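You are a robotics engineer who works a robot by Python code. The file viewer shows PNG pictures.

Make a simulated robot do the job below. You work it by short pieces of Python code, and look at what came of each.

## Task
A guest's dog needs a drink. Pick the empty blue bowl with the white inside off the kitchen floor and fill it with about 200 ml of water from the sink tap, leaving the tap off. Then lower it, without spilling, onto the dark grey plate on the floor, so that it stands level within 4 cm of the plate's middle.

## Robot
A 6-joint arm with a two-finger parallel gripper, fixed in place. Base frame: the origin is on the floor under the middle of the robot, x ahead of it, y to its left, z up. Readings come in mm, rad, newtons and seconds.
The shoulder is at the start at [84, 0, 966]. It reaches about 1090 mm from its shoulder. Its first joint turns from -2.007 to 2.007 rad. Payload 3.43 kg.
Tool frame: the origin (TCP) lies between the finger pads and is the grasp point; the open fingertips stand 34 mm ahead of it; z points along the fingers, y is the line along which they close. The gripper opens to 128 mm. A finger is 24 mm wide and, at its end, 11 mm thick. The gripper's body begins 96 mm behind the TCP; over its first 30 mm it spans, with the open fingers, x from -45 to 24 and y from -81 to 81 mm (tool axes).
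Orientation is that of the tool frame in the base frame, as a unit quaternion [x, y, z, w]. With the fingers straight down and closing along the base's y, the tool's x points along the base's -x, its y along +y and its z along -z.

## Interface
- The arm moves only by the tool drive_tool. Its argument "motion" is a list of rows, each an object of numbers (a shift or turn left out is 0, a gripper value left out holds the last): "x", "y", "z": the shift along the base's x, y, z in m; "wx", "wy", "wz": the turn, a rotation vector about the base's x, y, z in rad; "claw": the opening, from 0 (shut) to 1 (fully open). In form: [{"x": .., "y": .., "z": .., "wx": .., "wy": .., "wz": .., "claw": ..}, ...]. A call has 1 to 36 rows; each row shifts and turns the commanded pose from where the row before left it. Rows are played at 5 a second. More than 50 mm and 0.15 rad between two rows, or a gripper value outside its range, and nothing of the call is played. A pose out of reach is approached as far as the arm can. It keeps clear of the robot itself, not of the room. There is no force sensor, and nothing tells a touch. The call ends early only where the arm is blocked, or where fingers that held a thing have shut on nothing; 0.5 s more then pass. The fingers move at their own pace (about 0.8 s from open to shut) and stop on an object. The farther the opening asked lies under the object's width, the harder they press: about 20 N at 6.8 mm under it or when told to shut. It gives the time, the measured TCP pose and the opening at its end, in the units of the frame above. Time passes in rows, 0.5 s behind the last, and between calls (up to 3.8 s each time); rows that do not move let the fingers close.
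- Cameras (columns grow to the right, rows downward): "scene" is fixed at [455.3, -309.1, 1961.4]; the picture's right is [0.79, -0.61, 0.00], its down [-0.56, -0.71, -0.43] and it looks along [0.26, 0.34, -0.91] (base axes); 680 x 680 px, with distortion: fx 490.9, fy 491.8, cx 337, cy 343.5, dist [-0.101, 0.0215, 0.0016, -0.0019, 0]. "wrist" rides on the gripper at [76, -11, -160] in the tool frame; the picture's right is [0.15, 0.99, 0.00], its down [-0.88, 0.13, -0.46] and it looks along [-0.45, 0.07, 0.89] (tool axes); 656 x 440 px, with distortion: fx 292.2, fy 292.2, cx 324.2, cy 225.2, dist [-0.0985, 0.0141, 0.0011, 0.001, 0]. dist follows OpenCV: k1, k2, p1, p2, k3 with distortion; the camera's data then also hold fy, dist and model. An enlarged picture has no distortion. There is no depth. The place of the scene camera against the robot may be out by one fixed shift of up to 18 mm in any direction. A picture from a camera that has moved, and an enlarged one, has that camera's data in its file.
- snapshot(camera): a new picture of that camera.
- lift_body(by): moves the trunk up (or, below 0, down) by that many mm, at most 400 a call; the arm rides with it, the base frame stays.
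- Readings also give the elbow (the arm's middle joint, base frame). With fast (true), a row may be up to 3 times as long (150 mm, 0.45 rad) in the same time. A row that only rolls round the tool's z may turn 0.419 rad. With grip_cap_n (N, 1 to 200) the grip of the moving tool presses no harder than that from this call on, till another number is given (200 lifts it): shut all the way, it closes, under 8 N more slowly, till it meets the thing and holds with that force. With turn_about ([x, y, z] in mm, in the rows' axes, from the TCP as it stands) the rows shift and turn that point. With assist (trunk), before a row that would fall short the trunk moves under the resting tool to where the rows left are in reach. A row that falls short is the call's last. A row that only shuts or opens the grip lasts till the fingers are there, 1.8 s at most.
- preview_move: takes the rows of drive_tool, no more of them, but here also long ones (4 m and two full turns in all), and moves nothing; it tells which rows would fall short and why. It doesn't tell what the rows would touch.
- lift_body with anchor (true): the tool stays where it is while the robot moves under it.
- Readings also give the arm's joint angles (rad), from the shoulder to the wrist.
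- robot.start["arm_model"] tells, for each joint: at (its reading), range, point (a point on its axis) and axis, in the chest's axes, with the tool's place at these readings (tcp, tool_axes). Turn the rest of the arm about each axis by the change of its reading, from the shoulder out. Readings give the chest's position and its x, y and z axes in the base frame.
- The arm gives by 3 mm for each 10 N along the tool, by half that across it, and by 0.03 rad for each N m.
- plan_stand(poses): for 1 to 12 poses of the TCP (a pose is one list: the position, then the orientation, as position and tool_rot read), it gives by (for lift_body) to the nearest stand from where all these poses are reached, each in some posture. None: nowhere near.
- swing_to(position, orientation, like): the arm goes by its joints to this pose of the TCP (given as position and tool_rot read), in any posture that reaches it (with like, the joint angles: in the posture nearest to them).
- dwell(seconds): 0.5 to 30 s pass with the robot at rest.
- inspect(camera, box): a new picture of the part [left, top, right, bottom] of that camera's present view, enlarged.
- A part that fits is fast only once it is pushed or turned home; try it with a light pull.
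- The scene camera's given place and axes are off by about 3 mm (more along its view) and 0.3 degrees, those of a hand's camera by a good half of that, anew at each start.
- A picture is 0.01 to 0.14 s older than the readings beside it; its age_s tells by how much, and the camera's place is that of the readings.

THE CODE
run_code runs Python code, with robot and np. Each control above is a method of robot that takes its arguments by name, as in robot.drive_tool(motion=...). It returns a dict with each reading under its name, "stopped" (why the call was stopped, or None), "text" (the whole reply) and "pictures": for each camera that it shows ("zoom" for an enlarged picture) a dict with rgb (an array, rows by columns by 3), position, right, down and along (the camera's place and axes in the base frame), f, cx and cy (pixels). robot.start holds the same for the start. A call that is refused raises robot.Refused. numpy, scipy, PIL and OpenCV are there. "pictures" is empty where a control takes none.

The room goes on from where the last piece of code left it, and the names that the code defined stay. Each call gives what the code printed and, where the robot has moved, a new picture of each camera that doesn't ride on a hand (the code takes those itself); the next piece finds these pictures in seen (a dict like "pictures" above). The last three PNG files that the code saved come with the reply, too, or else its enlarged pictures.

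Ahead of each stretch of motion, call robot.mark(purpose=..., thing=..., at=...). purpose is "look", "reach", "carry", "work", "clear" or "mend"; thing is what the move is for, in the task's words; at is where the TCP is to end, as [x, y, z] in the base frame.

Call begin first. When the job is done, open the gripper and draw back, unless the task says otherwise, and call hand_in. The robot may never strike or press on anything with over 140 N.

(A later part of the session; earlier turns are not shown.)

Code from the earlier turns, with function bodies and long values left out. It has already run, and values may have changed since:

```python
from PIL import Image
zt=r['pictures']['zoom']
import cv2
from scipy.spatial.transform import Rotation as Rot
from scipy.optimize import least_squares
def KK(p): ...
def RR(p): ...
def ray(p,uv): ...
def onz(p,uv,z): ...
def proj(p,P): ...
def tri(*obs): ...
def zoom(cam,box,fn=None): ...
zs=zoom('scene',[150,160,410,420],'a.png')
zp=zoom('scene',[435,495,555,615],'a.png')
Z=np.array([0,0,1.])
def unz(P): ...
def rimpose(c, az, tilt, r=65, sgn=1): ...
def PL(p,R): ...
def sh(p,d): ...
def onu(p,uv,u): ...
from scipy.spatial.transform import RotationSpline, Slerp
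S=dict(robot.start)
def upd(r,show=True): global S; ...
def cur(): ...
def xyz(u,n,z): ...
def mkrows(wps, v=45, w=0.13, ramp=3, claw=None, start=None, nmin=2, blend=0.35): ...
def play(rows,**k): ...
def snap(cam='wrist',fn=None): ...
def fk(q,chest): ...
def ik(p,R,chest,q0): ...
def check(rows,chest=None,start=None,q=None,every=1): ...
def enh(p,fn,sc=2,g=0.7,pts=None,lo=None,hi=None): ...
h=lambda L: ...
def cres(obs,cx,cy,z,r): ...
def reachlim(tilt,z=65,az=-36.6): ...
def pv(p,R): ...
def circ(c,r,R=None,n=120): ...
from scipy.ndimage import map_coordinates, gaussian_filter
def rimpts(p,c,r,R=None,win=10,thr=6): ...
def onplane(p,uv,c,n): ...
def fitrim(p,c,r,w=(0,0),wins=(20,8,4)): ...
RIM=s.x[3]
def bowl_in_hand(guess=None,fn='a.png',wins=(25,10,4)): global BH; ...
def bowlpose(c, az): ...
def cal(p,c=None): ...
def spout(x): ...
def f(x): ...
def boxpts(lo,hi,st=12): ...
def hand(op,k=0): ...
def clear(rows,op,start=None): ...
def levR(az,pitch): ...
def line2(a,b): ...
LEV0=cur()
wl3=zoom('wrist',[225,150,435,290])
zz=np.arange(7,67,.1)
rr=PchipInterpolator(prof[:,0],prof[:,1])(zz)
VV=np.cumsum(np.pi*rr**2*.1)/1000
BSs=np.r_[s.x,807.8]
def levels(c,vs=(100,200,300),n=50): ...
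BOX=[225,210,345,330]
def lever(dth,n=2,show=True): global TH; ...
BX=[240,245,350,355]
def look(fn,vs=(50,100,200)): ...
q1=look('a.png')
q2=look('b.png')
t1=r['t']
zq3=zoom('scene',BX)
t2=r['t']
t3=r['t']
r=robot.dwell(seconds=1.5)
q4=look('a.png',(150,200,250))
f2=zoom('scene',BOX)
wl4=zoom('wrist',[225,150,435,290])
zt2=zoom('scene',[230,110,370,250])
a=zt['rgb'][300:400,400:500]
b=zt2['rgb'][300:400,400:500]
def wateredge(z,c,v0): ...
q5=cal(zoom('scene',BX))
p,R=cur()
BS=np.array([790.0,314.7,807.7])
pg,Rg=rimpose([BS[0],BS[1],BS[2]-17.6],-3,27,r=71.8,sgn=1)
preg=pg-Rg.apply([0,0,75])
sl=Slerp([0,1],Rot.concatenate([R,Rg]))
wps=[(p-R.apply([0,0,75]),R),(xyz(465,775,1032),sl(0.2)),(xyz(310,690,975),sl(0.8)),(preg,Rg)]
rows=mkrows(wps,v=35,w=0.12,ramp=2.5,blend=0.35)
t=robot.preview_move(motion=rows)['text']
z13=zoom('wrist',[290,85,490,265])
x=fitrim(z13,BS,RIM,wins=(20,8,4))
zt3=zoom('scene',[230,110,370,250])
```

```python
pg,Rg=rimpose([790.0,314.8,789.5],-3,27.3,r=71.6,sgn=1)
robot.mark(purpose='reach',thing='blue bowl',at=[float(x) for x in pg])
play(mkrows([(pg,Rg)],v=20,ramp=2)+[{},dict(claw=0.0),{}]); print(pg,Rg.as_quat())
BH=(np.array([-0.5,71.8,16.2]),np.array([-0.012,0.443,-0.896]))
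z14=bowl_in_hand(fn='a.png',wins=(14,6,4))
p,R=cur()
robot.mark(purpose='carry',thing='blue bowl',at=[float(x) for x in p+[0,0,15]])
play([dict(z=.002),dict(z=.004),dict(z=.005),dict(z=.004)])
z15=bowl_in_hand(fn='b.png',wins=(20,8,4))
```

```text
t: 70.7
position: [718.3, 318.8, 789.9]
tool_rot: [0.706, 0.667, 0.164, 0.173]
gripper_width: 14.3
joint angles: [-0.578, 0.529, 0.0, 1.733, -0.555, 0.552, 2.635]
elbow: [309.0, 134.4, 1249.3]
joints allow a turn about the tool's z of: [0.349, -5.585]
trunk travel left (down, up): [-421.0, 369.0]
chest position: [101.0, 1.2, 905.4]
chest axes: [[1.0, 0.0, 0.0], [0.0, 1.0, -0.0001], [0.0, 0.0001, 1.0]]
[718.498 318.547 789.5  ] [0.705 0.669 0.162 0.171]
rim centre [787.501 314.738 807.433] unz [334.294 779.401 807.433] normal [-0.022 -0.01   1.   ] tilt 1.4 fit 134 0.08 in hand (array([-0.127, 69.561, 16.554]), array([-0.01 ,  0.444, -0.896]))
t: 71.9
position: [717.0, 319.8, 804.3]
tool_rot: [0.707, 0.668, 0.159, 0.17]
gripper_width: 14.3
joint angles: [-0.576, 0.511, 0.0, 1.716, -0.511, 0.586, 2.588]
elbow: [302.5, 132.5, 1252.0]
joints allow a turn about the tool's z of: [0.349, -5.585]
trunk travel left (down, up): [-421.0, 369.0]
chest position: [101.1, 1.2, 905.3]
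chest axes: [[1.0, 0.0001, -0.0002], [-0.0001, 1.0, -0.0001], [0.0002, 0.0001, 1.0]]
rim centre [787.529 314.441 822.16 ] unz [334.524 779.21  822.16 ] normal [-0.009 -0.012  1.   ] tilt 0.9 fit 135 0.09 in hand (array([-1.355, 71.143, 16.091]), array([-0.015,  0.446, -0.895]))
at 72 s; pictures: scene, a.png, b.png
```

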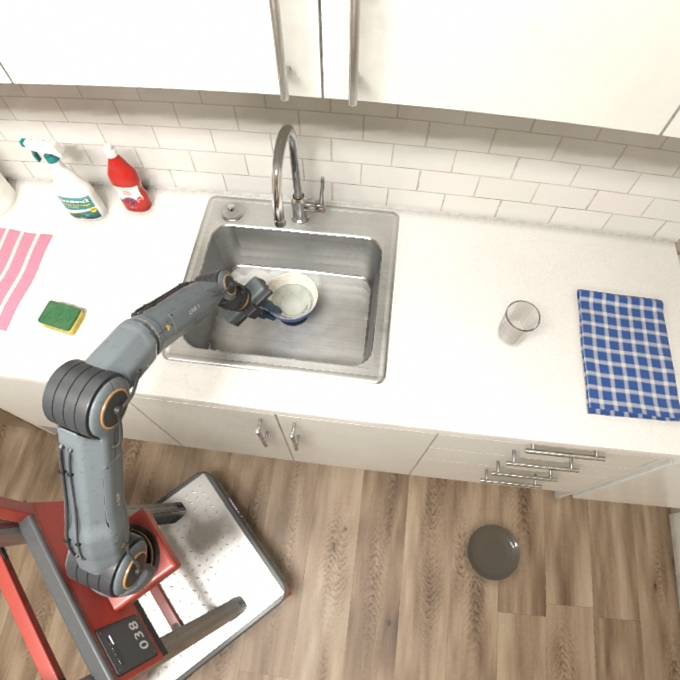

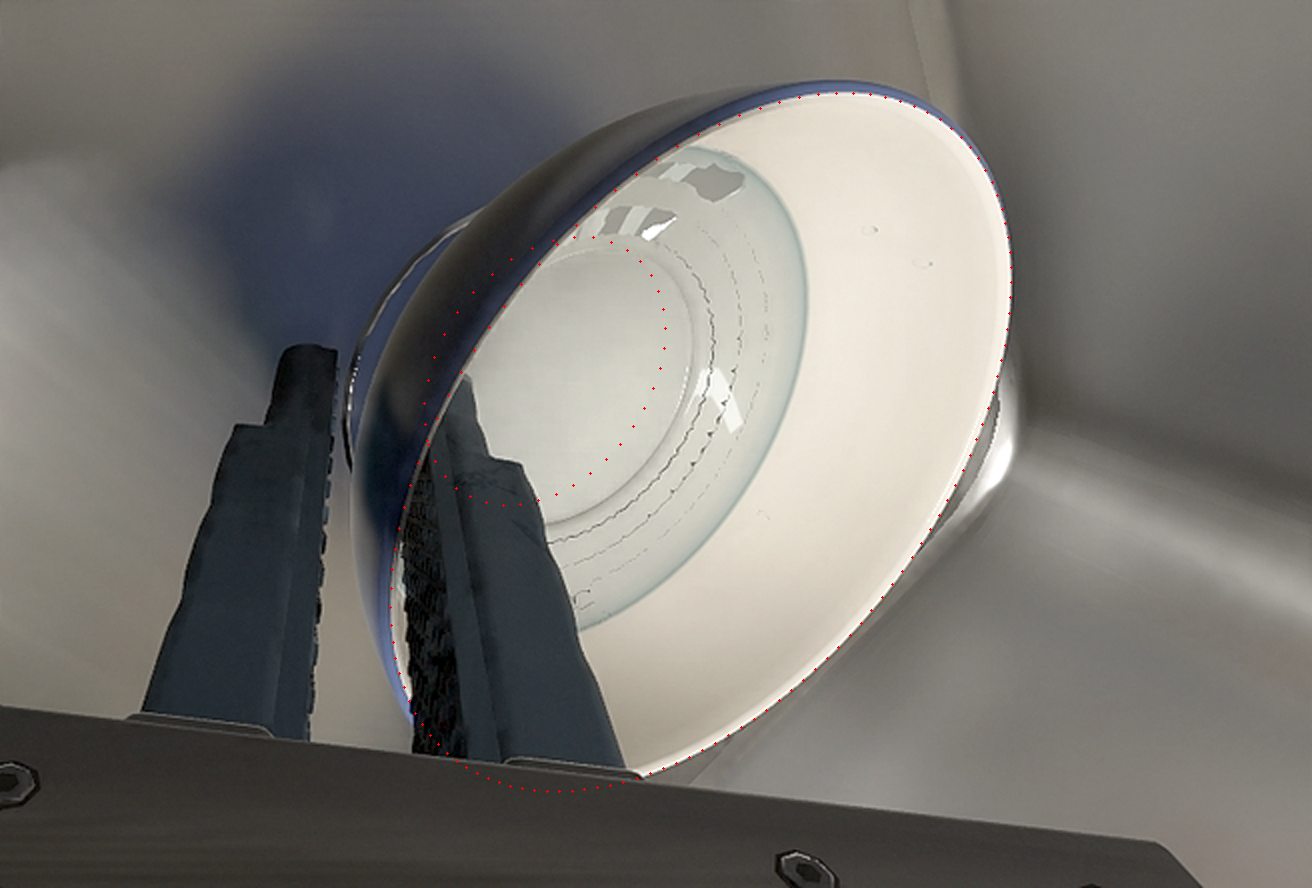

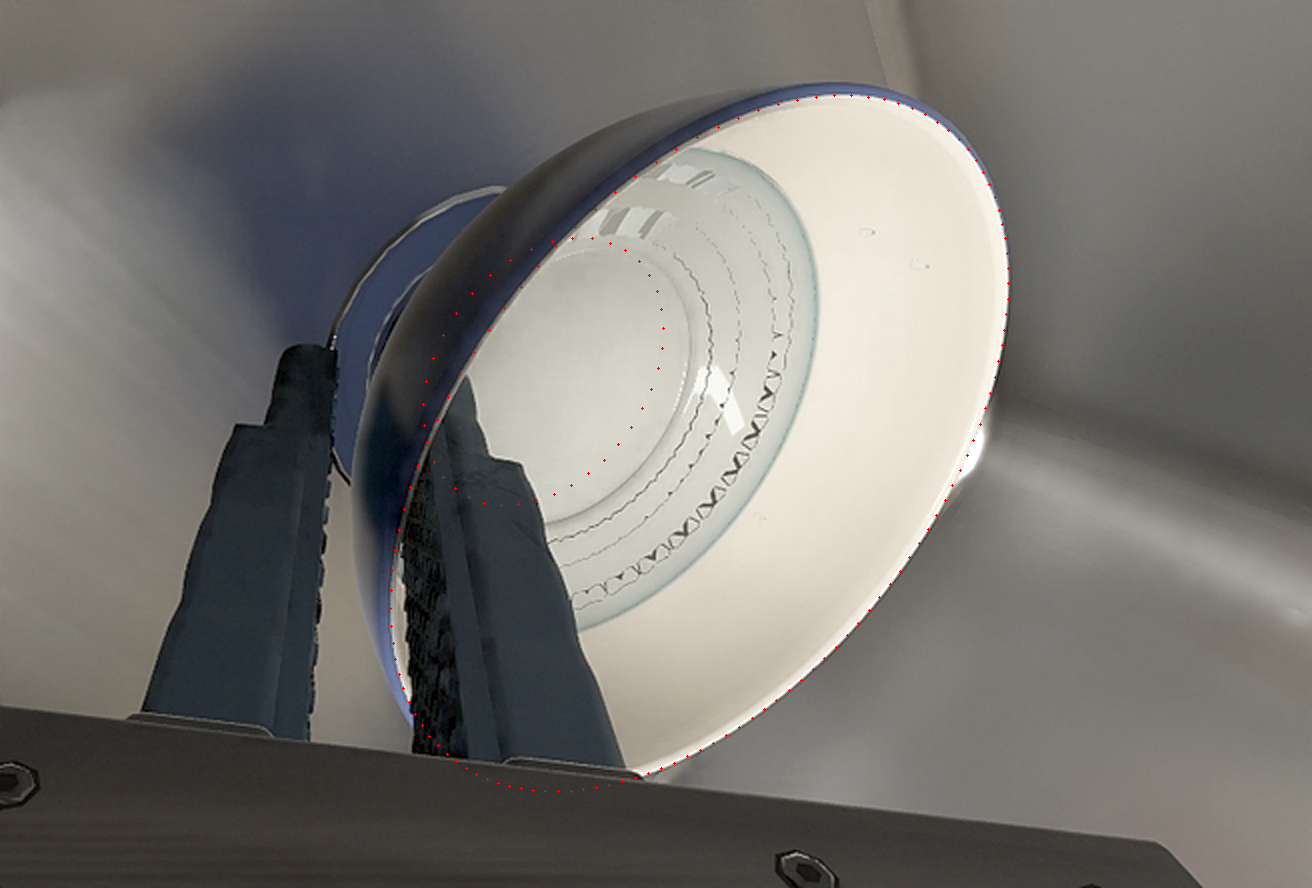

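```python
BH=(np.array([-0.6,71.6,16.2]),np.array([-0.013,0.446,-0.895]))
wps=[bowlpose(xyz(360,710,1035),-3),bowlpose(xyz(560,410,1040),-18),bowlpose(xyz(760,215,1030),-35)]
rows=mkrows(wps,v=29,w=0.06,ramp=5,blend=0.45); print(len(rows))
q=check(rows,every=4); print(clear(rows,15)); t=robot.preview_move(motion=rows)['text']; assert t.startswith('every'),t
p,R=cur(); cl=[]
for r in rows:
    p=p+1000*np.array([r[k] for k in 'xyz']); R=Rot.from_rotvec([r['wx'],r['wy'],r['wz']])*R; cl.append(unz(p+R.apply(BH[0])).round())
cl=np.array(cl); print(cl[::2].T); assert all(c[2]-68>945 for c in cl if c[1]<660)
print(ik(wps[-1][0]-400*Z,wps[-1][1],np.array([213,0,505.]),q))
robot.mark(purpose='carry',thing='blue bowl',at=[float(x) for x in wps[-1][0]])
play(rows)
z16=bowl_in_hand(fn='a.png',wins=(20,8,4)); w9=snap('wrist','b.png')
```

```text
34
0 [281. 732. 807.] [-0.57  0.51  1.72 -0.5   0.59  2.58] err0.0 m0.43 elb [ 121.  306. 1253.] wr [ 196.  657. 1031.]
4 [289. 711. 872.] [-0.55  0.39  1.72 -0.43  0.69  2.47] err0.0 m0.53 elb [ 116.  266. 1278.] wr [ 204.  637. 1096.]
8 [306. 671. 971.] [-0.51  0.24  1.69 -0.34  0.85  2.31] err0.0 m0.55 elb [ 109.  206. 1304.] wr [ 221.  598. 1196.]
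12 [ 348.  600. 1017.] [-0.4   0.1   1.75 -0.3   0.91  2.22] err0.0 m0.41 elb [ 102.  149. 1319.] wr [ 259.  533. 1242.]
16 [ 411.  506. 1020.] [-0.21 -0.02  1.88 -0.25  0.87  2.1 ] err0.0 m0.30 elb [  89.  101. 1326.] wr [ 316.  447. 1245.]
20 [ 477.  413. 1021.] [ 0.03 -0.08  1.94 -0.17  0.84  1.92] err0.0 m0.24 elb [  76.   78. 1327.] wr [ 377.  362. 1246.]
24 [ 553.  329. 1019.] [ 0.26 -0.05  1.91 -0.1   0.82  1.76] err0.0 m0.27 elb [  89.   83. 1327.] wr [ 448.  290. 1244.]
28 [ 637.  251. 1015.] [ 0.46  0.06  1.8  -0.06  0.82  1.68] err0.0 m0.38 elb [ 135.   94. 1322.] wr [ 528.  227. 1240.]
32 [ 688.  205. 1013.] [ 0.56  0.15  1.7  -0.05  0.83  1.65] err0.0 m0.47 elb [ 172.   96. 1314.] wr [ 577.  189. 1237.]
33 [ 690.  203. 1013.] [ 0.56  0.16  1.69 -0.05  0.83  1.65] err0.0 m0.47 elb [ 174.   96. 1314.] wr [ 579.  188. 1237.]
[(129, 38), (123, 41), (113, 41), (101, 42), (89, 42), (80, 48), (72, 68), (68, 89), (71, 97), (82, 89), (98, 81), (117, 74), (139, 68), (163, 65), (177, 66), (194, 66), (213, 66), (234, 67), (256, 67), (278, 67), (301, 68), (324, 72), (347, 82), (370, 95), (394, 110), (418, 126), (440, 141), (461, 157), (482, 174), (502, 190), (518, 203), (529, 212), (536, 217), (539, 219)]
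[[ 335.  337.  342.  349.  360.  378.  405.  437.  471.  504.  540.  578.  619.  662.  706.  741.  758.]
 [ 779.  772.  758.  740.  718.  686.  644.  595.  545.  495.  447.  400.  355.  311.  269.  234.  217.]
 [ 825.  846.  890.  943.  989. 1019. 1034. 1037. 1038. 1039. 1039. 1038. 1037. 1035. 1033. 1031. 1030.]]
(array([ 0.699, -0.056,  0.   ,  1.938,  0.035,  0.798,  1.467]), np.float64(3.473810670453491e-13), np.float64(0.258037550415663))
t: 79.0
position: [631.4, -343.9, 1011.0]
tool_rot: [0.863, 0.448, 0.101, 0.211]
gripper_width: 14.3
joint angles: [0.559, 0.152, 0.0, 1.703, -0.054, 0.817, 1.651]
elbow: [187.6, -56.0, 1313.4]
joints allow a turn about the tool's z of: [1.222, -4.538]
trunk travel left (down, up): [-421.0, 369.0]
chest position: [101.1, 1.1, 905.3]
chest axes: [[1.0, 0.0, -0.0002], [0.0, 1.0, 0.0], [0.0002, 0.0, 1.0]]
rim centre [ 690.122 -384.5   1029.421] unz [ 759.872  216.107 1029.421] normal [-0.006  0.006  1.   ] tilt 0.5 fit 138 0.09 in hand (array([ 0.568, 71.961, 16.039]), array([-0.013,  0.447, -0.895]))
at 79 s; pictures: scene, a.png, b.png
```

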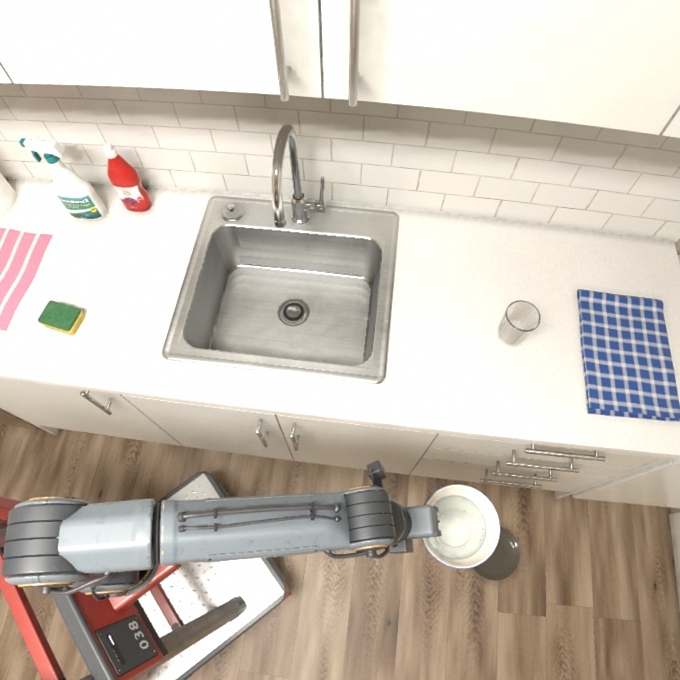

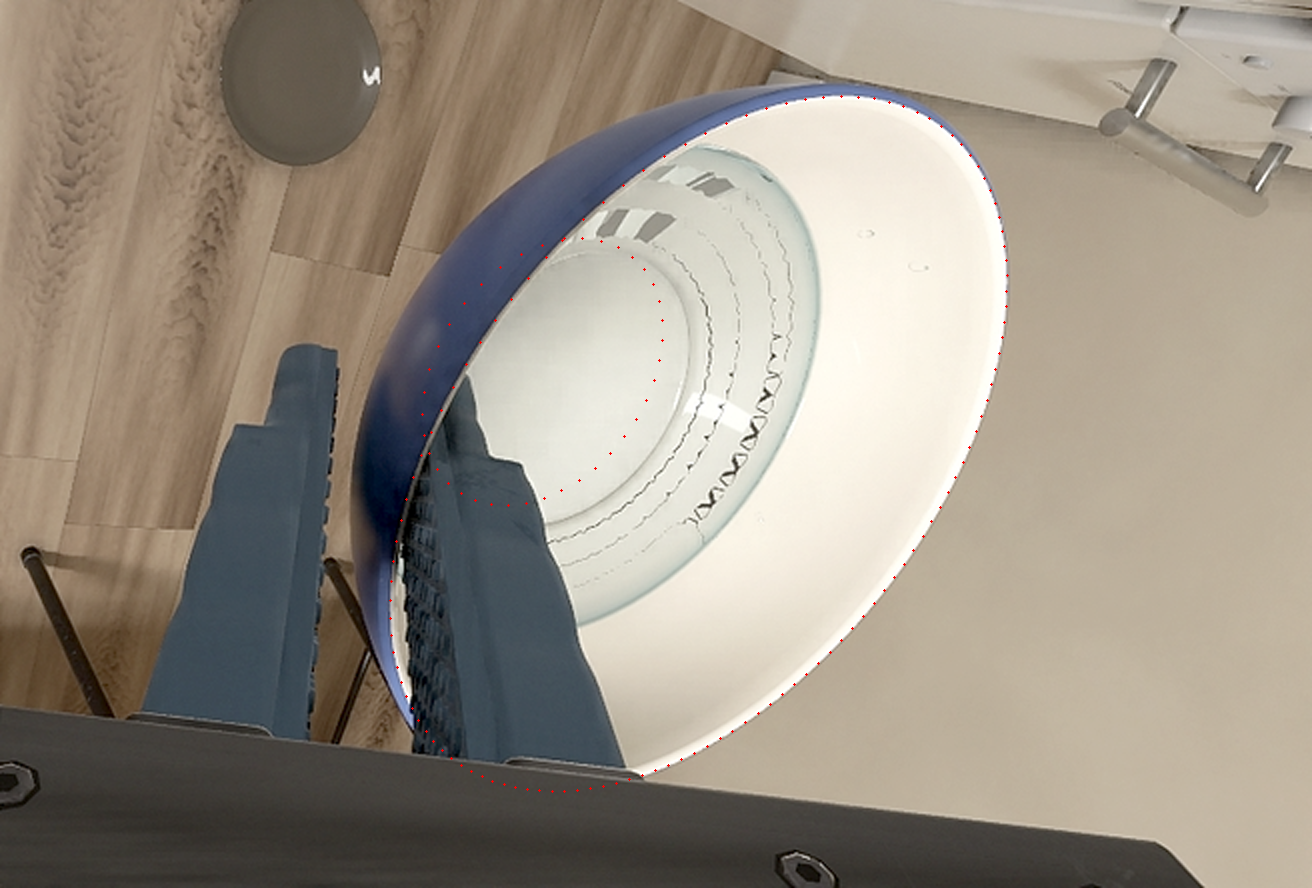

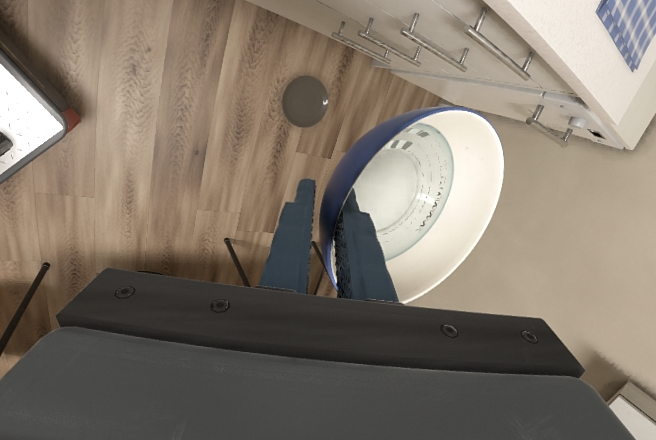

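```python
wp1=zoom('wrist',[250,64,360,138])
p,R=cur()
robot.mark(purpose='carry',thing='blue bowl',at=[float(x) for x in p-400*Z])
upd(robot.lift_body(by=-400))
z17=bowl_in_hand(fn=None,wins=(20,8,4)); w10=snap('wrist','b.png')
c=proj(w10,[961,-619,15])[0]; print(c)
wp2=zoom('wrist',[int(c[0]-60),max(0,int(c[1]-42)),int(c[0]+60),int(c[1]+42)]); enh(wp2,'c.png',g=1); enh(wp1,'a.png',g=1)
```

```text
t: 84.3
position: [632.9, -345.4, 611.5]
tool_rot: [0.863, 0.448, 0.101, 0.209]
gripper_width: 14.3
joint angles: [0.7, -0.056, 0.0, 1.941, 0.037, 0.787, 1.464]
elbow: [226.2, -9.1, 927.9]
trunk travel left (down, up): [-21.0, 769.0]
chest position: [211.7, 0.1, 505.6]
chest axes: [[1.0, 0.0, -0.0002], [0.0, 1.0, 0.0001], [0.0002, -0.0001, 1.0]]
rim centre [ 689.29  -385.421  629.857] unz [759.935 214.868 629.857] normal [-0.004  0.002  1.   ] tilt 0.3 fit 137 0.08 in hand (array([-0.305, 69.985, 14.847]), array([-0.014,  0.447, -0.894]))
[360.691 123.374]
at 84 s; pictures: scene, b.png, c.png, a.png
```

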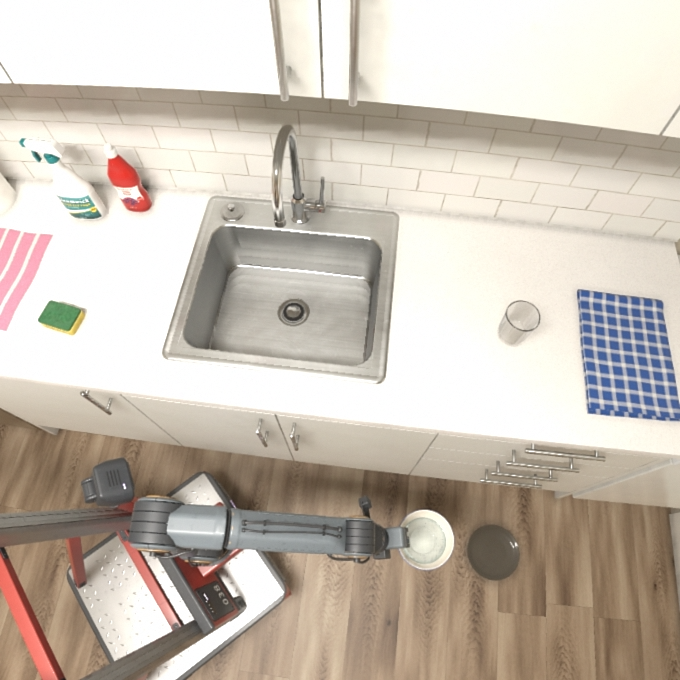

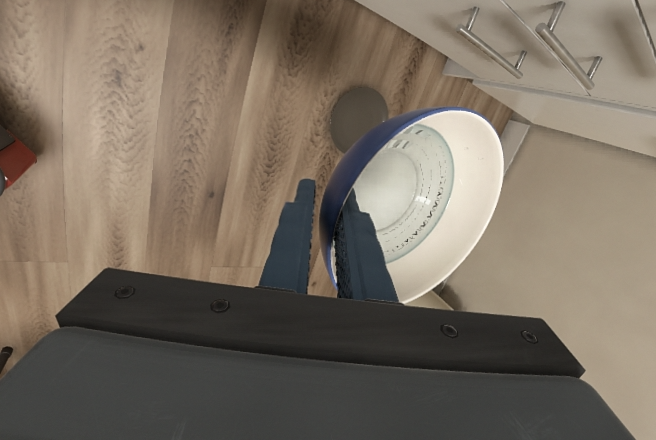

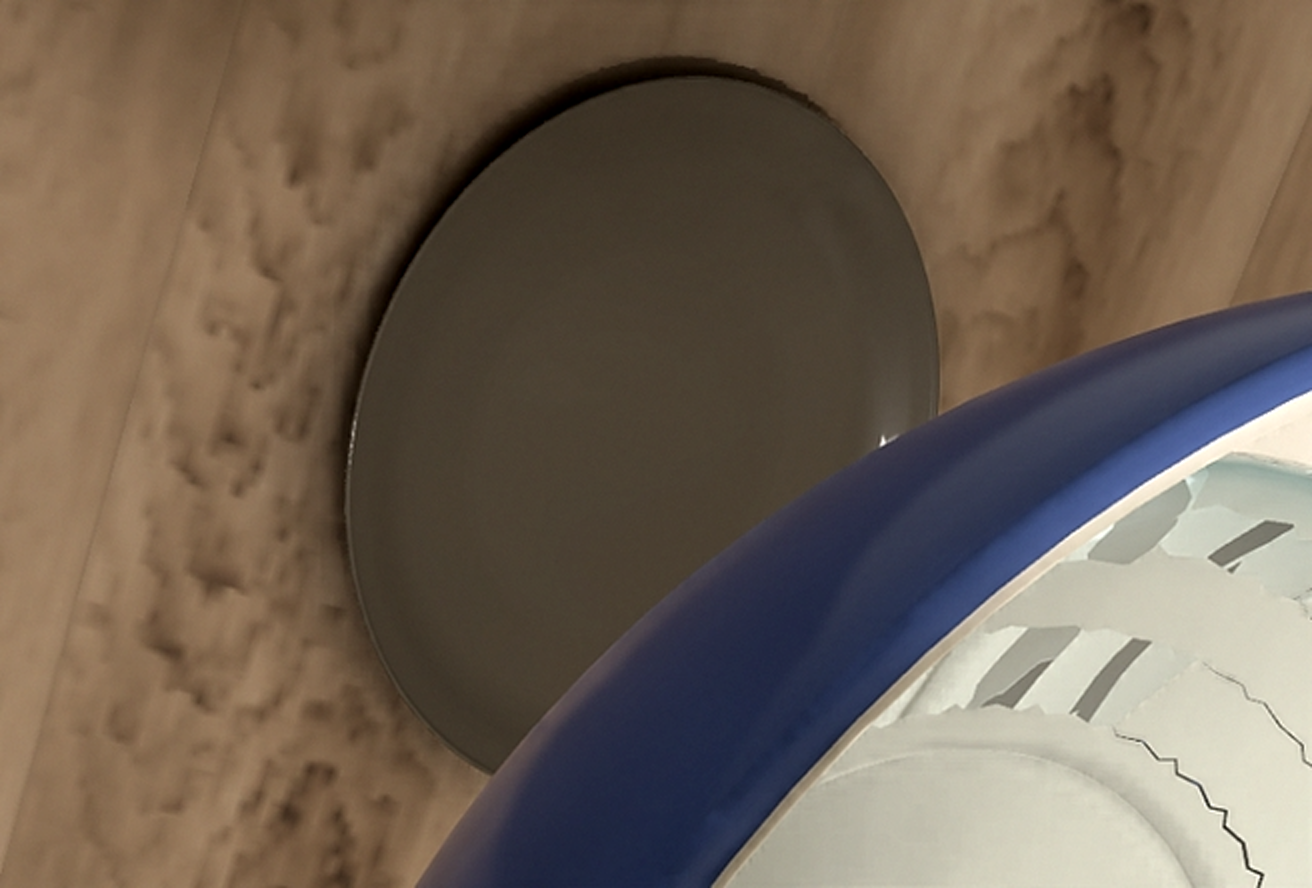

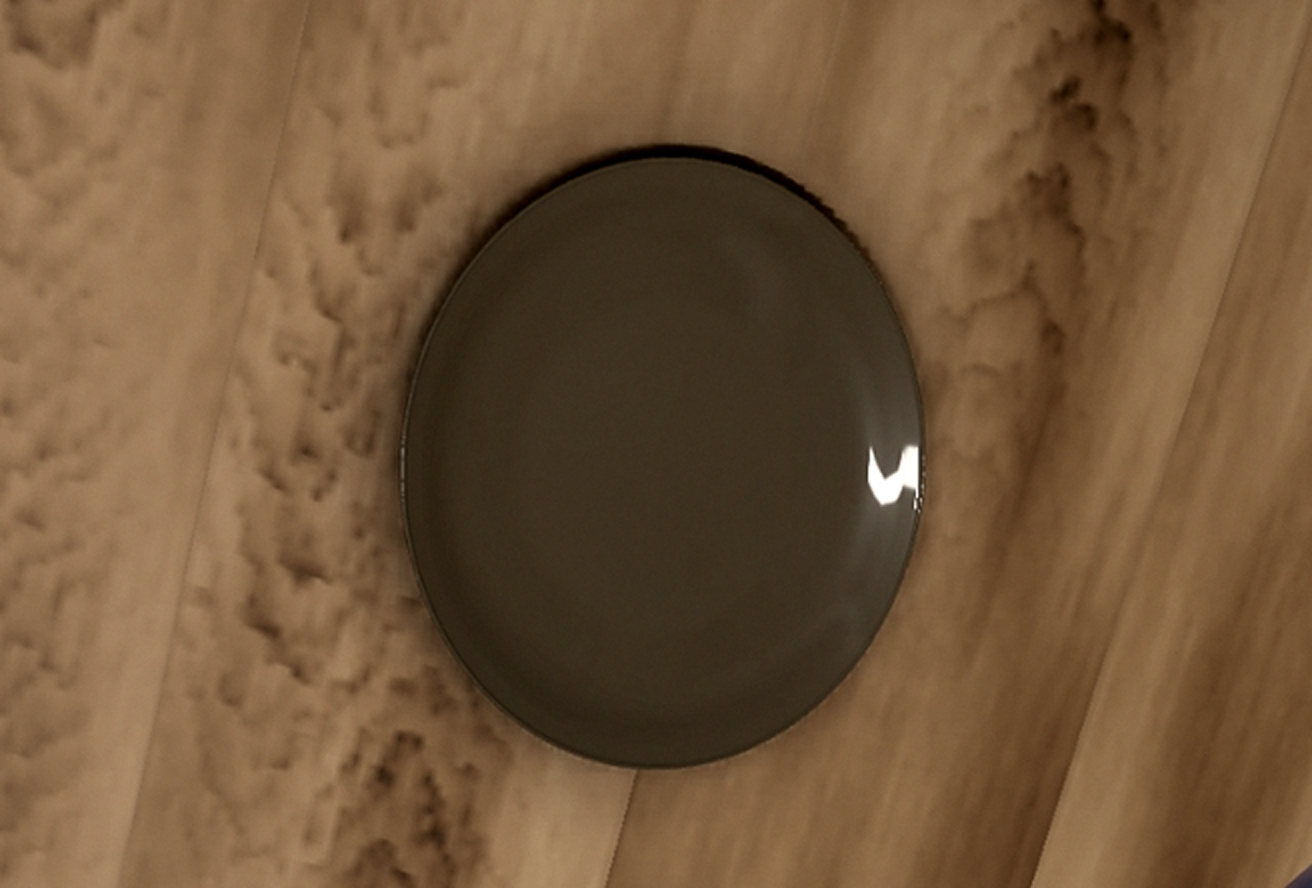

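```python
plobs=[(wp1,h([(665,157),(560,183),(470,265),(418,370),(401,470),(420,585),(480,687),(570,753),(655,769),(760,743),(850,670),(905,570),(925,460),(905,345),(850,247),(770,182)])),
(wp2,h([(700,75),(600,97),(500,158),(420,255),(365,375),(346,500),(368,630),(430,727),(485,771),(800,101),(870,167),(920,260),(940,380)]))]
s=least_squares(lambda x:cres(plobs,*x),[961,-619,20,100]); print(s.x,s.fun.round(1))
for z in (15,20,25,30):
    print(z,[least_squares(lambda x:cres([o],x[0],x[1],z,x[2]),[961,-619,100]).x for o in plobs])
PC=s.x[:2]
BH=(np.array([-0.3,71.4,15.9]),np.array([-0.013,0.447,-0.895]))
ch=np.array(S['chest position'])
pf,Rf=bowlpose([*PC,74],-39.5); q,e,m=ik(pf,Rf,ch,[0.7,1.5,0,0.6,0,0.8,1.5]); print(q,e,np.linalg.norm(fk(q,ch)[2][5]-ch))
D=np.array([np.cos(np.radians(-39.5)),np.sin(np.radians(-39.5)),0])
wps=[bowlpose(np.r_[PC,165]-D*25,-39.5)]
rows=mkrows(wps,v=30,w=0.06,ramp=5); check(rows,every=4); print(robot.preview_move(motion=rows)['text'])
```

```text
[ 965.788 -623.105    5.579  100.748] [ 0.   0.7 -0.3 -0.6 -0.1 -0.4 -0.8 -0.2 -0.3 -0.3  0.1  0.2  0.5 -0.7 -1.  -0.6  0.6 -0.3  0.  -0.2  0.5  0.8  0.8 -0.1  0.3  0.7 -0.6 -0.   1.2]
15 [array([ 962.924, -619.918,   99.695]), array([ 961.251, -618.398,   99.831])]
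20 [array([ 961.368, -618.202,   99.255]), array([ 958.858, -615.767,   99.15 ])]
25 [array([ 959.812, -616.486,   98.814]), array([ 956.464, -613.136,   98.468])]
30 [array([ 958.256, -614.771,   98.373]), array([ 954.071, -610.504,   97.786])]
[ 0.686  1.545  0.     0.604 -0.032  0.531  1.601] 3.190461354788237e-13 826.3953769651121
0 [693. 203. 609.] [ 0.7  -0.05  1.94  0.04  0.78  1.47] err0.0 m0.27 elb [171. 152. 927.] wr [581. 187. 833.]
4 [734. 207. 553.] [0.7  0.09 1.93 0.03 0.66 1.48] err0.0 m0.40 elb [226. 157. 921.] wr [622. 192. 778.]
8 [801. 213. 461.] [0.69 0.33 1.85 0.02 0.5  1.5 ] err0.0 m0.64 elb [322. 166. 891.] wr [689. 200. 685.]
12 [868. 219. 368.] [0.69 0.58 1.7  0.01 0.39 1.53] err0.0 m0.86 elb [413. 175. 835.] wr [756. 208. 592.]
16 [935. 225. 275.] [ 0.69  0.84  1.47 -0.01  0.36  1.57] err0.0 m1.09 elb [489. 183. 754.] wr [823. 216. 499.]
20 [1001.  231.  184.] [ 0.69  1.12  1.15 -0.03  0.4   1.6 ] err0.0 m1.12 elb [544. 189. 650.] wr [889. 223. 409.]
24 [1028.  234.  147.] [ 0.69  1.26  0.97 -0.04  0.45  1.61] err0.0 m0.93 elb [560. 191. 595.] wr [916. 227. 372.]
every row is in reach
at 84 s; pictures: scene
```

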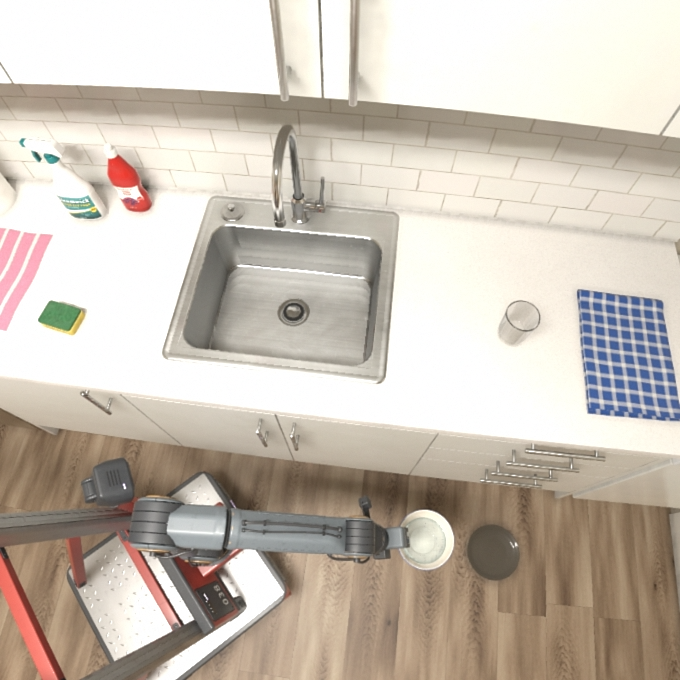

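```python
PC=np.array([960.,-617.])
wps=[bowlpose(np.r_[PC,160]-D*20,-39.5)]
rows=mkrows(wps,v=30,w=0.06,ramp=5)
robot.mark(purpose='carry',thing='blue bowl',at=[float(x) for x in wps[-1][0]])
play(rows); print(wps[-1][0],wps[-1][1].as_quat())
z18=bowl_in_hand(fn=None,wins=(20,8,4))
wp3=zoom('wrist',[225,45,495,265]); enh(wp3,'a.png',g=0.7,pts=circ([*PC,18],99.5))
sp1=zoom('scene',[420,490,540,610],'b.png')
```

```text
t: 89.7
position: [888.7, -558.4, 140.5]
tool_rot: [0.88, 0.415, 0.091, 0.211]
gripper_width: 14.3
joint angles: [0.684, 1.255, 0.0, 0.993, -0.042, 0.429, 1.611]
elbow: [527.9, -264.0, 598.4]
joints allow a turn about the tool's z of: [1.396, -4.538]
trunk travel left (down, up): [-21.0, 769.0]
chest position: [211.7, -0.0, 505.8]
chest axes: [[1.0, 0.0, -0.0004], [0.0, 1.0, 0.0003], [0.0004, -0.0003, 1.0]]
[ 890.136 -558.721  142.32 ] [0.881 0.414 0.092 0.211]
rim centre [ 943.273 -602.352  157.565] unz [1092.922  241.068  157.565] normal [-0.001 -0.001  1.   ] tilt 0.1 fit 135 0.07 in hand (array([ 0.795, 70.305, 16.056]), array([-0.016,  0.447, -0.894]))
at 90 s; pictures: scene, a.png, b.png
```

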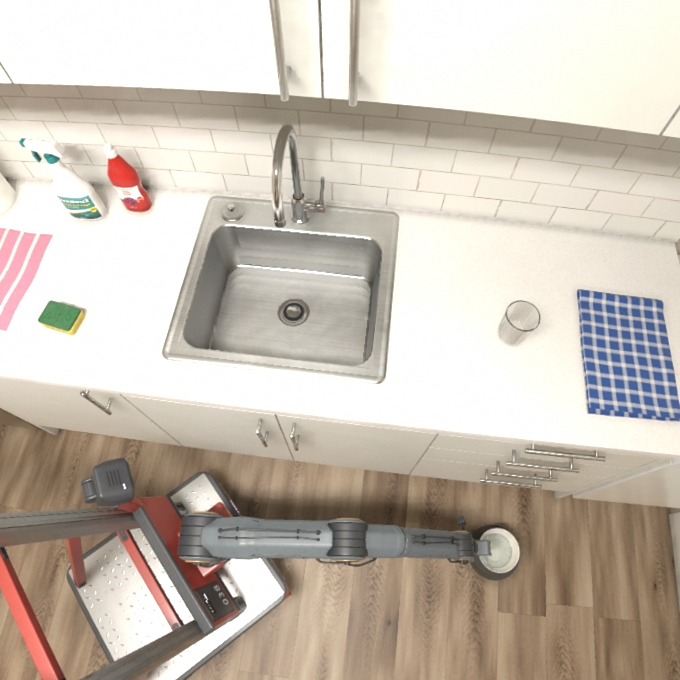

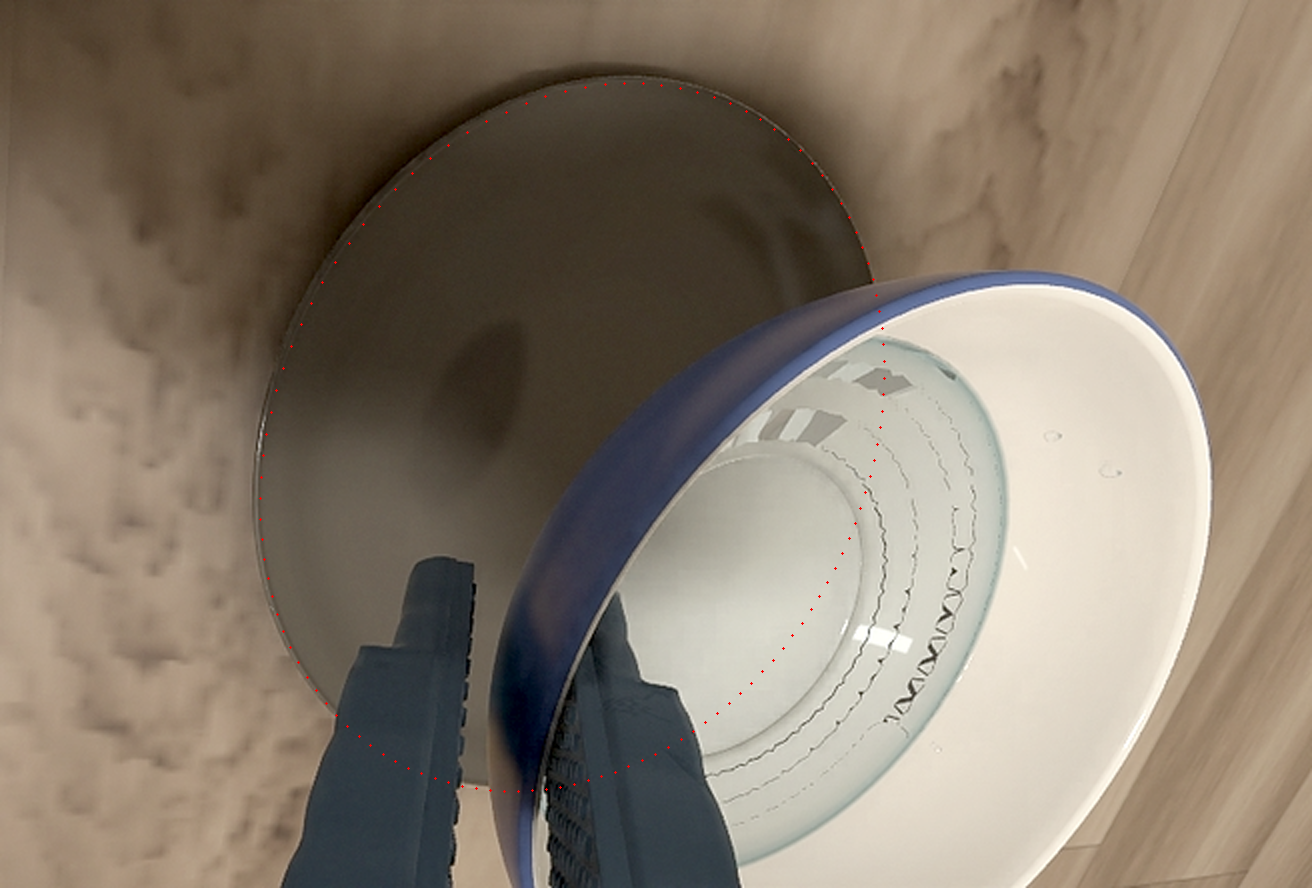

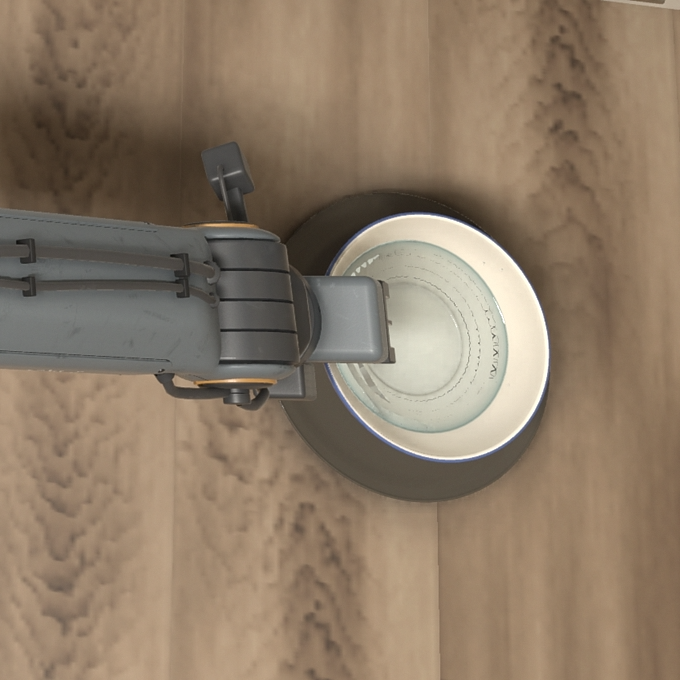

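```python
o3=(wp3,h([(625,75),(540,88),(460,124),(380,195),(320,272),(275,375),(254,490),(265,595),(300,670),(333,714),(475,787),(720,92),(790,136),(840,195),(870,265)]))
for z in (16,20,24): print(z,least_squares(lambda x:cres([o3],x[0],x[1],z,x[2]),[961,-619,100]).x)
s=least_squares(lambda x:cres([o3],*x,99.4),[961,-619,20]); print(s.x,s.fun.round(1)); PC=s.x[:2]; PZ=s.x[2]
assert np.linalg.norm(PC-[960,-617])<10
wps=[bowlpose(np.r_[PC,115],-39.5),bowlpose(np.r_[PC,80],-39.5)]
rows=mkrows(wps,v=13,ramp=4,blend=0.7); t=robot.preview_move(motion=rows)['text']; assert t.startswith('every'),t
robot.mark(purpose='carry',thing='blue bowl',at=[float(x) for x in wps[-1][0]-5*Z])
play(rows); print(wps[-1][0],wps[-1][1].as_quat())
z19=bowl_in_hand(fn=None,wins=(20,8,4))
wp4=zoom('wrist',[215,60,535,310]); enh(wp4,'a.png',g=0.6,pts=circ([*PC,PZ],99.4))
```

```text
16 [ 960.557 -616.935  100.754]
20 [ 959.269 -614.283   99.203]
24 [ 957.981 -611.632   97.651]
[ 959.432 -614.62    19.495] [-0.   0.2  0.4 -0.4 -0.1 -0.3  0.2  0.5 -0.2 -0.1 -0.1  0.  -0.2  0.1 -0. ]
t: 92.8
position: [905.1, -571.9, 63.9]
tool_rot: [0.882, 0.411, 0.091, 0.213]
gripper_width: 14.3
joint angles: [0.682, 1.48, 0.0, 0.721, -0.047, 0.475, 1.625]
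elbow: [539.3, -266.1, 502.6]
joints allow a turn about the tool's z of: [1.396, -4.538]
trunk travel left (down, up): [-21.0, 769.0]
chest position: [211.7, -0.0, 505.8]
chest axes: [[1.0, 0.0, -0.0003], [0.0, 1.0, 0.0003], [0.0003, -0.0003, 1.0]]
[ 905.04  -570.434   62.96 ] [0.881 0.413 0.09  0.211]
rim centre [ 958.941 -616.735   81.497] unz [1114.172  241.976   81.497] normal [-0.003  0.001  1.   ] tilt 0.2 fit 136 0.08 in hand (array([ 0.286, 70.483, 15.836]), array([-0.016,  0.448, -0.894]))
at 93 s; pictures: scene, a.png
```

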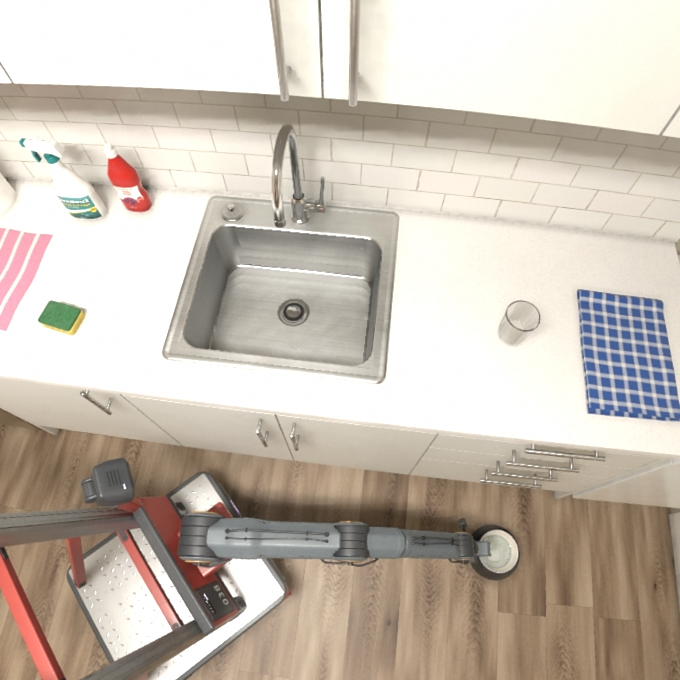

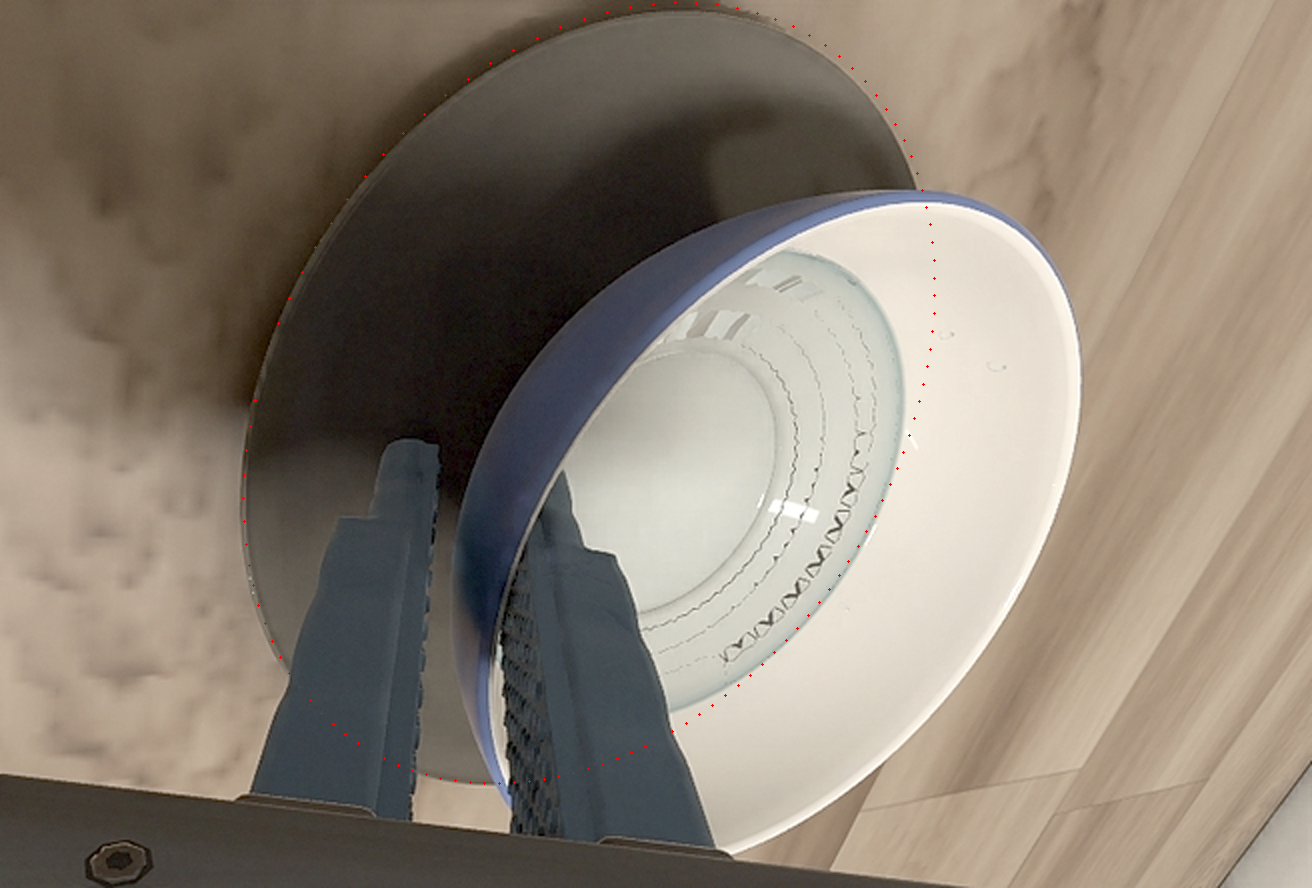

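```python
def fkz():
    p,R,_=fk(S['joint angles'],np.array(S['chest position'])); return (p+R.apply(BH[0]))[2]
p,R=cur(); robot.mark(purpose='carry',thing='blue bowl',at=[float(x) for x in p-9*Z])
z0=fkz(); tot=0
for st in (8,3,3):
    upd(robot.drive_tool(motion=[dict(z=-st/3000)]*3 if st>4 else [dict(z=-st/1000)]),False); tot+=st
    print(tot,'sank',round(z0-fkz(),1),S['position'],S['tool_rot'],S['gripper_width'])
    if tot-(z0-fkz())>1.5: break
z20=bowl_in_hand(fn='a.png',wins=(20,8,4))
```

```text
8 sank 7.8 [906.1, -571.8, 56.4] [0.882, 0.411, 0.091, 0.214] 14.3
11 sank 7.6 [905.8, -571.9, 57.0] [0.882, 0.41, 0.093, 0.215] 14.3
rim centre [ 959.484 -616.894   73.696] unz [1114.668  242.248   73.696] normal [-0.009  0.006  1.   ] tilt 0.6 fit 136 0.08 in hand (array([ 0.21 , 69.97 , 17.011]), array([-0.013,  0.445, -0.895]))
at 94 s; pictures: scene, a.png
```

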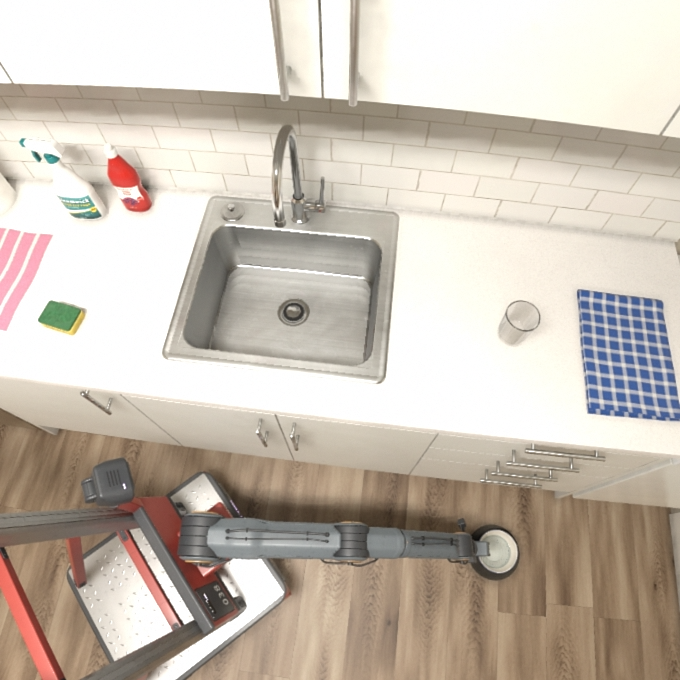

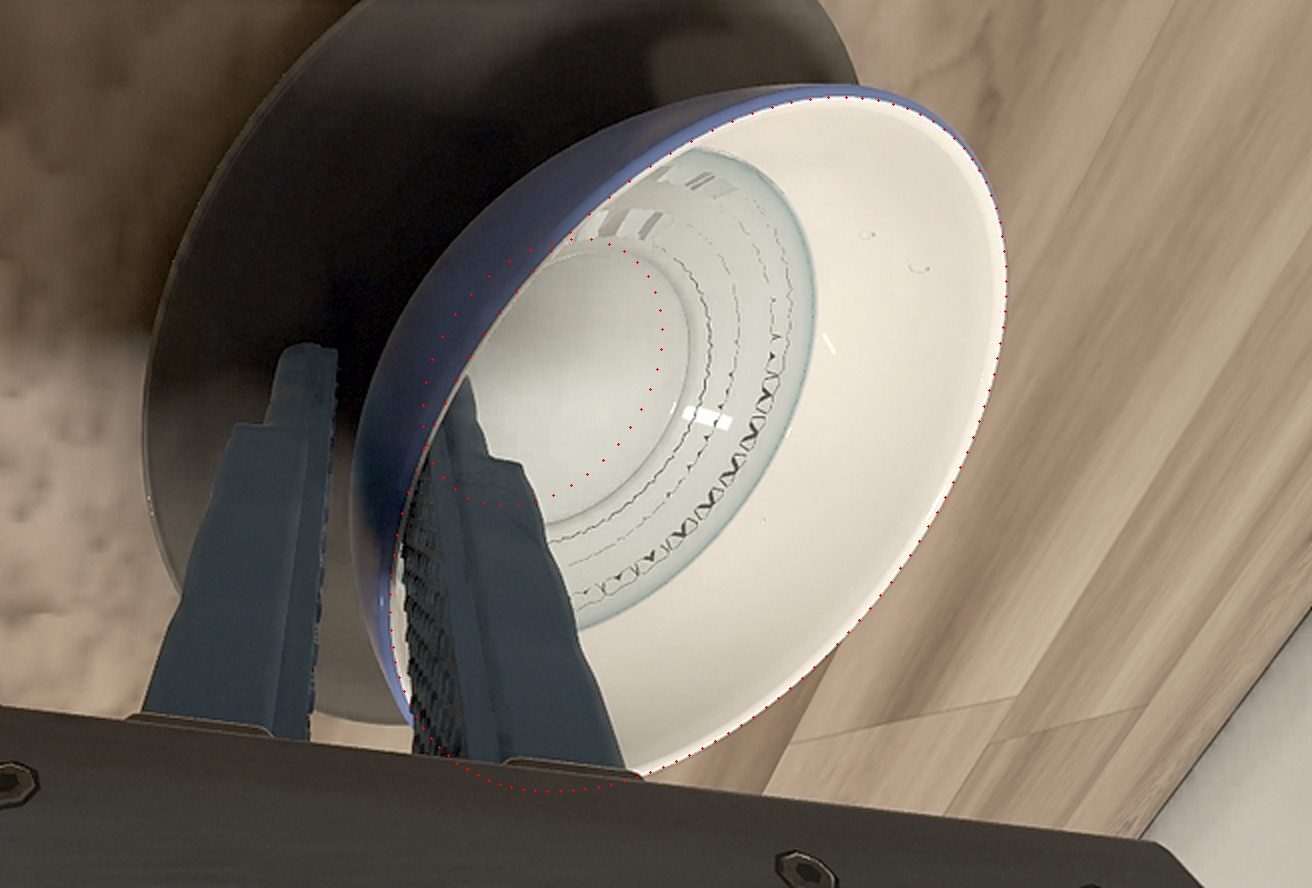

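```python
p,R=cur()
end=p-R.apply([0,0,190])
robot.mark(purpose='clear',thing='blue bowl',at=[float(x) for x in end])
play([dict(z=.002,claw=0.21),{}])
assert S['gripper_width']>23
p,R=cur()
rows=mkrows([(p-R.apply([0,0,190]),R)],v=28,ramp=3)
cum=np.cumsum([np.linalg.norm([r[k] for k in 'xyz'])*1000 for r in rows]); rows[int(np.argmax(cum>105))]['claw']=1.0
play(rows)
z21=zoom('wrist',[235,50,475,225]); x=fitrim(z21,np.array([959.5,-616.8,73.7]),RIM,wins=(15,8,4)); print(x)
enh(z21,'a.png',g=0.8,pts=np.r_[circ([*PC,18],99.4),circ(x[0][:3],RIM),levels(x[0][:3],(150,200,250))])
sp2=zoom('scene',[435,495,555,615]); Image.fromarray(np.hstack([zp['rgb'],sp2['rgb']])).save('b.png')
zs2=zoom('scene',[150,160,410,420]); Image.fromarray(np.hstack([zs['rgb'],zs2['rgb']])).save('c.png')
```

```text
t: 95.5
position: [906.1, -572.0, 56.5]
tool_rot: [0.882, 0.41, 0.092, 0.213]
gripper_width: 26.4
joint angles: [0.684, 1.506, 0.0, 0.691, -0.042, 0.476, 1.621]
elbow: [538.8, -265.9, 491.1]
joints allow a turn about the tool's z of: [1.396, -4.538]
trunk travel left (down, up): [-21.0, 769.0]
chest position: [211.6, 0.1, 505.8]
chest axes: [[1.0, 0.0, -0.0001], [0.0, 1.0, 0.0001], [0.0001, -0.0001, 1.0]]
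t: 97.9
position: [842.9, -515.0, 223.6]
tool_rot: [0.882, 0.411, 0.093, 0.213]
gripper_width: 127.9
joint angles: [0.677, 0.969, 0.0, 1.37, -0.066, 0.335, 1.649]
elbow: [502.1, -231.6, 710.0]
joints allow a turn about the tool's z of: [1.396, -4.538]
trunk travel left (down, up): [-21.0, 769.0]
chest position: [211.6, 0.1, 505.8]
chest axes: [[1.0, 0.0, -0.0001], [0.0, 1.0, 0.0001], [0.0001, -0.0001, 1.0]]
(array([ 959.321, -617.335,   72.072,    0.007,   -0.007]), 180, np.float64(0.009726621986111184))
at 98 s; pictures: scene, a.png, b.png, c.png
```

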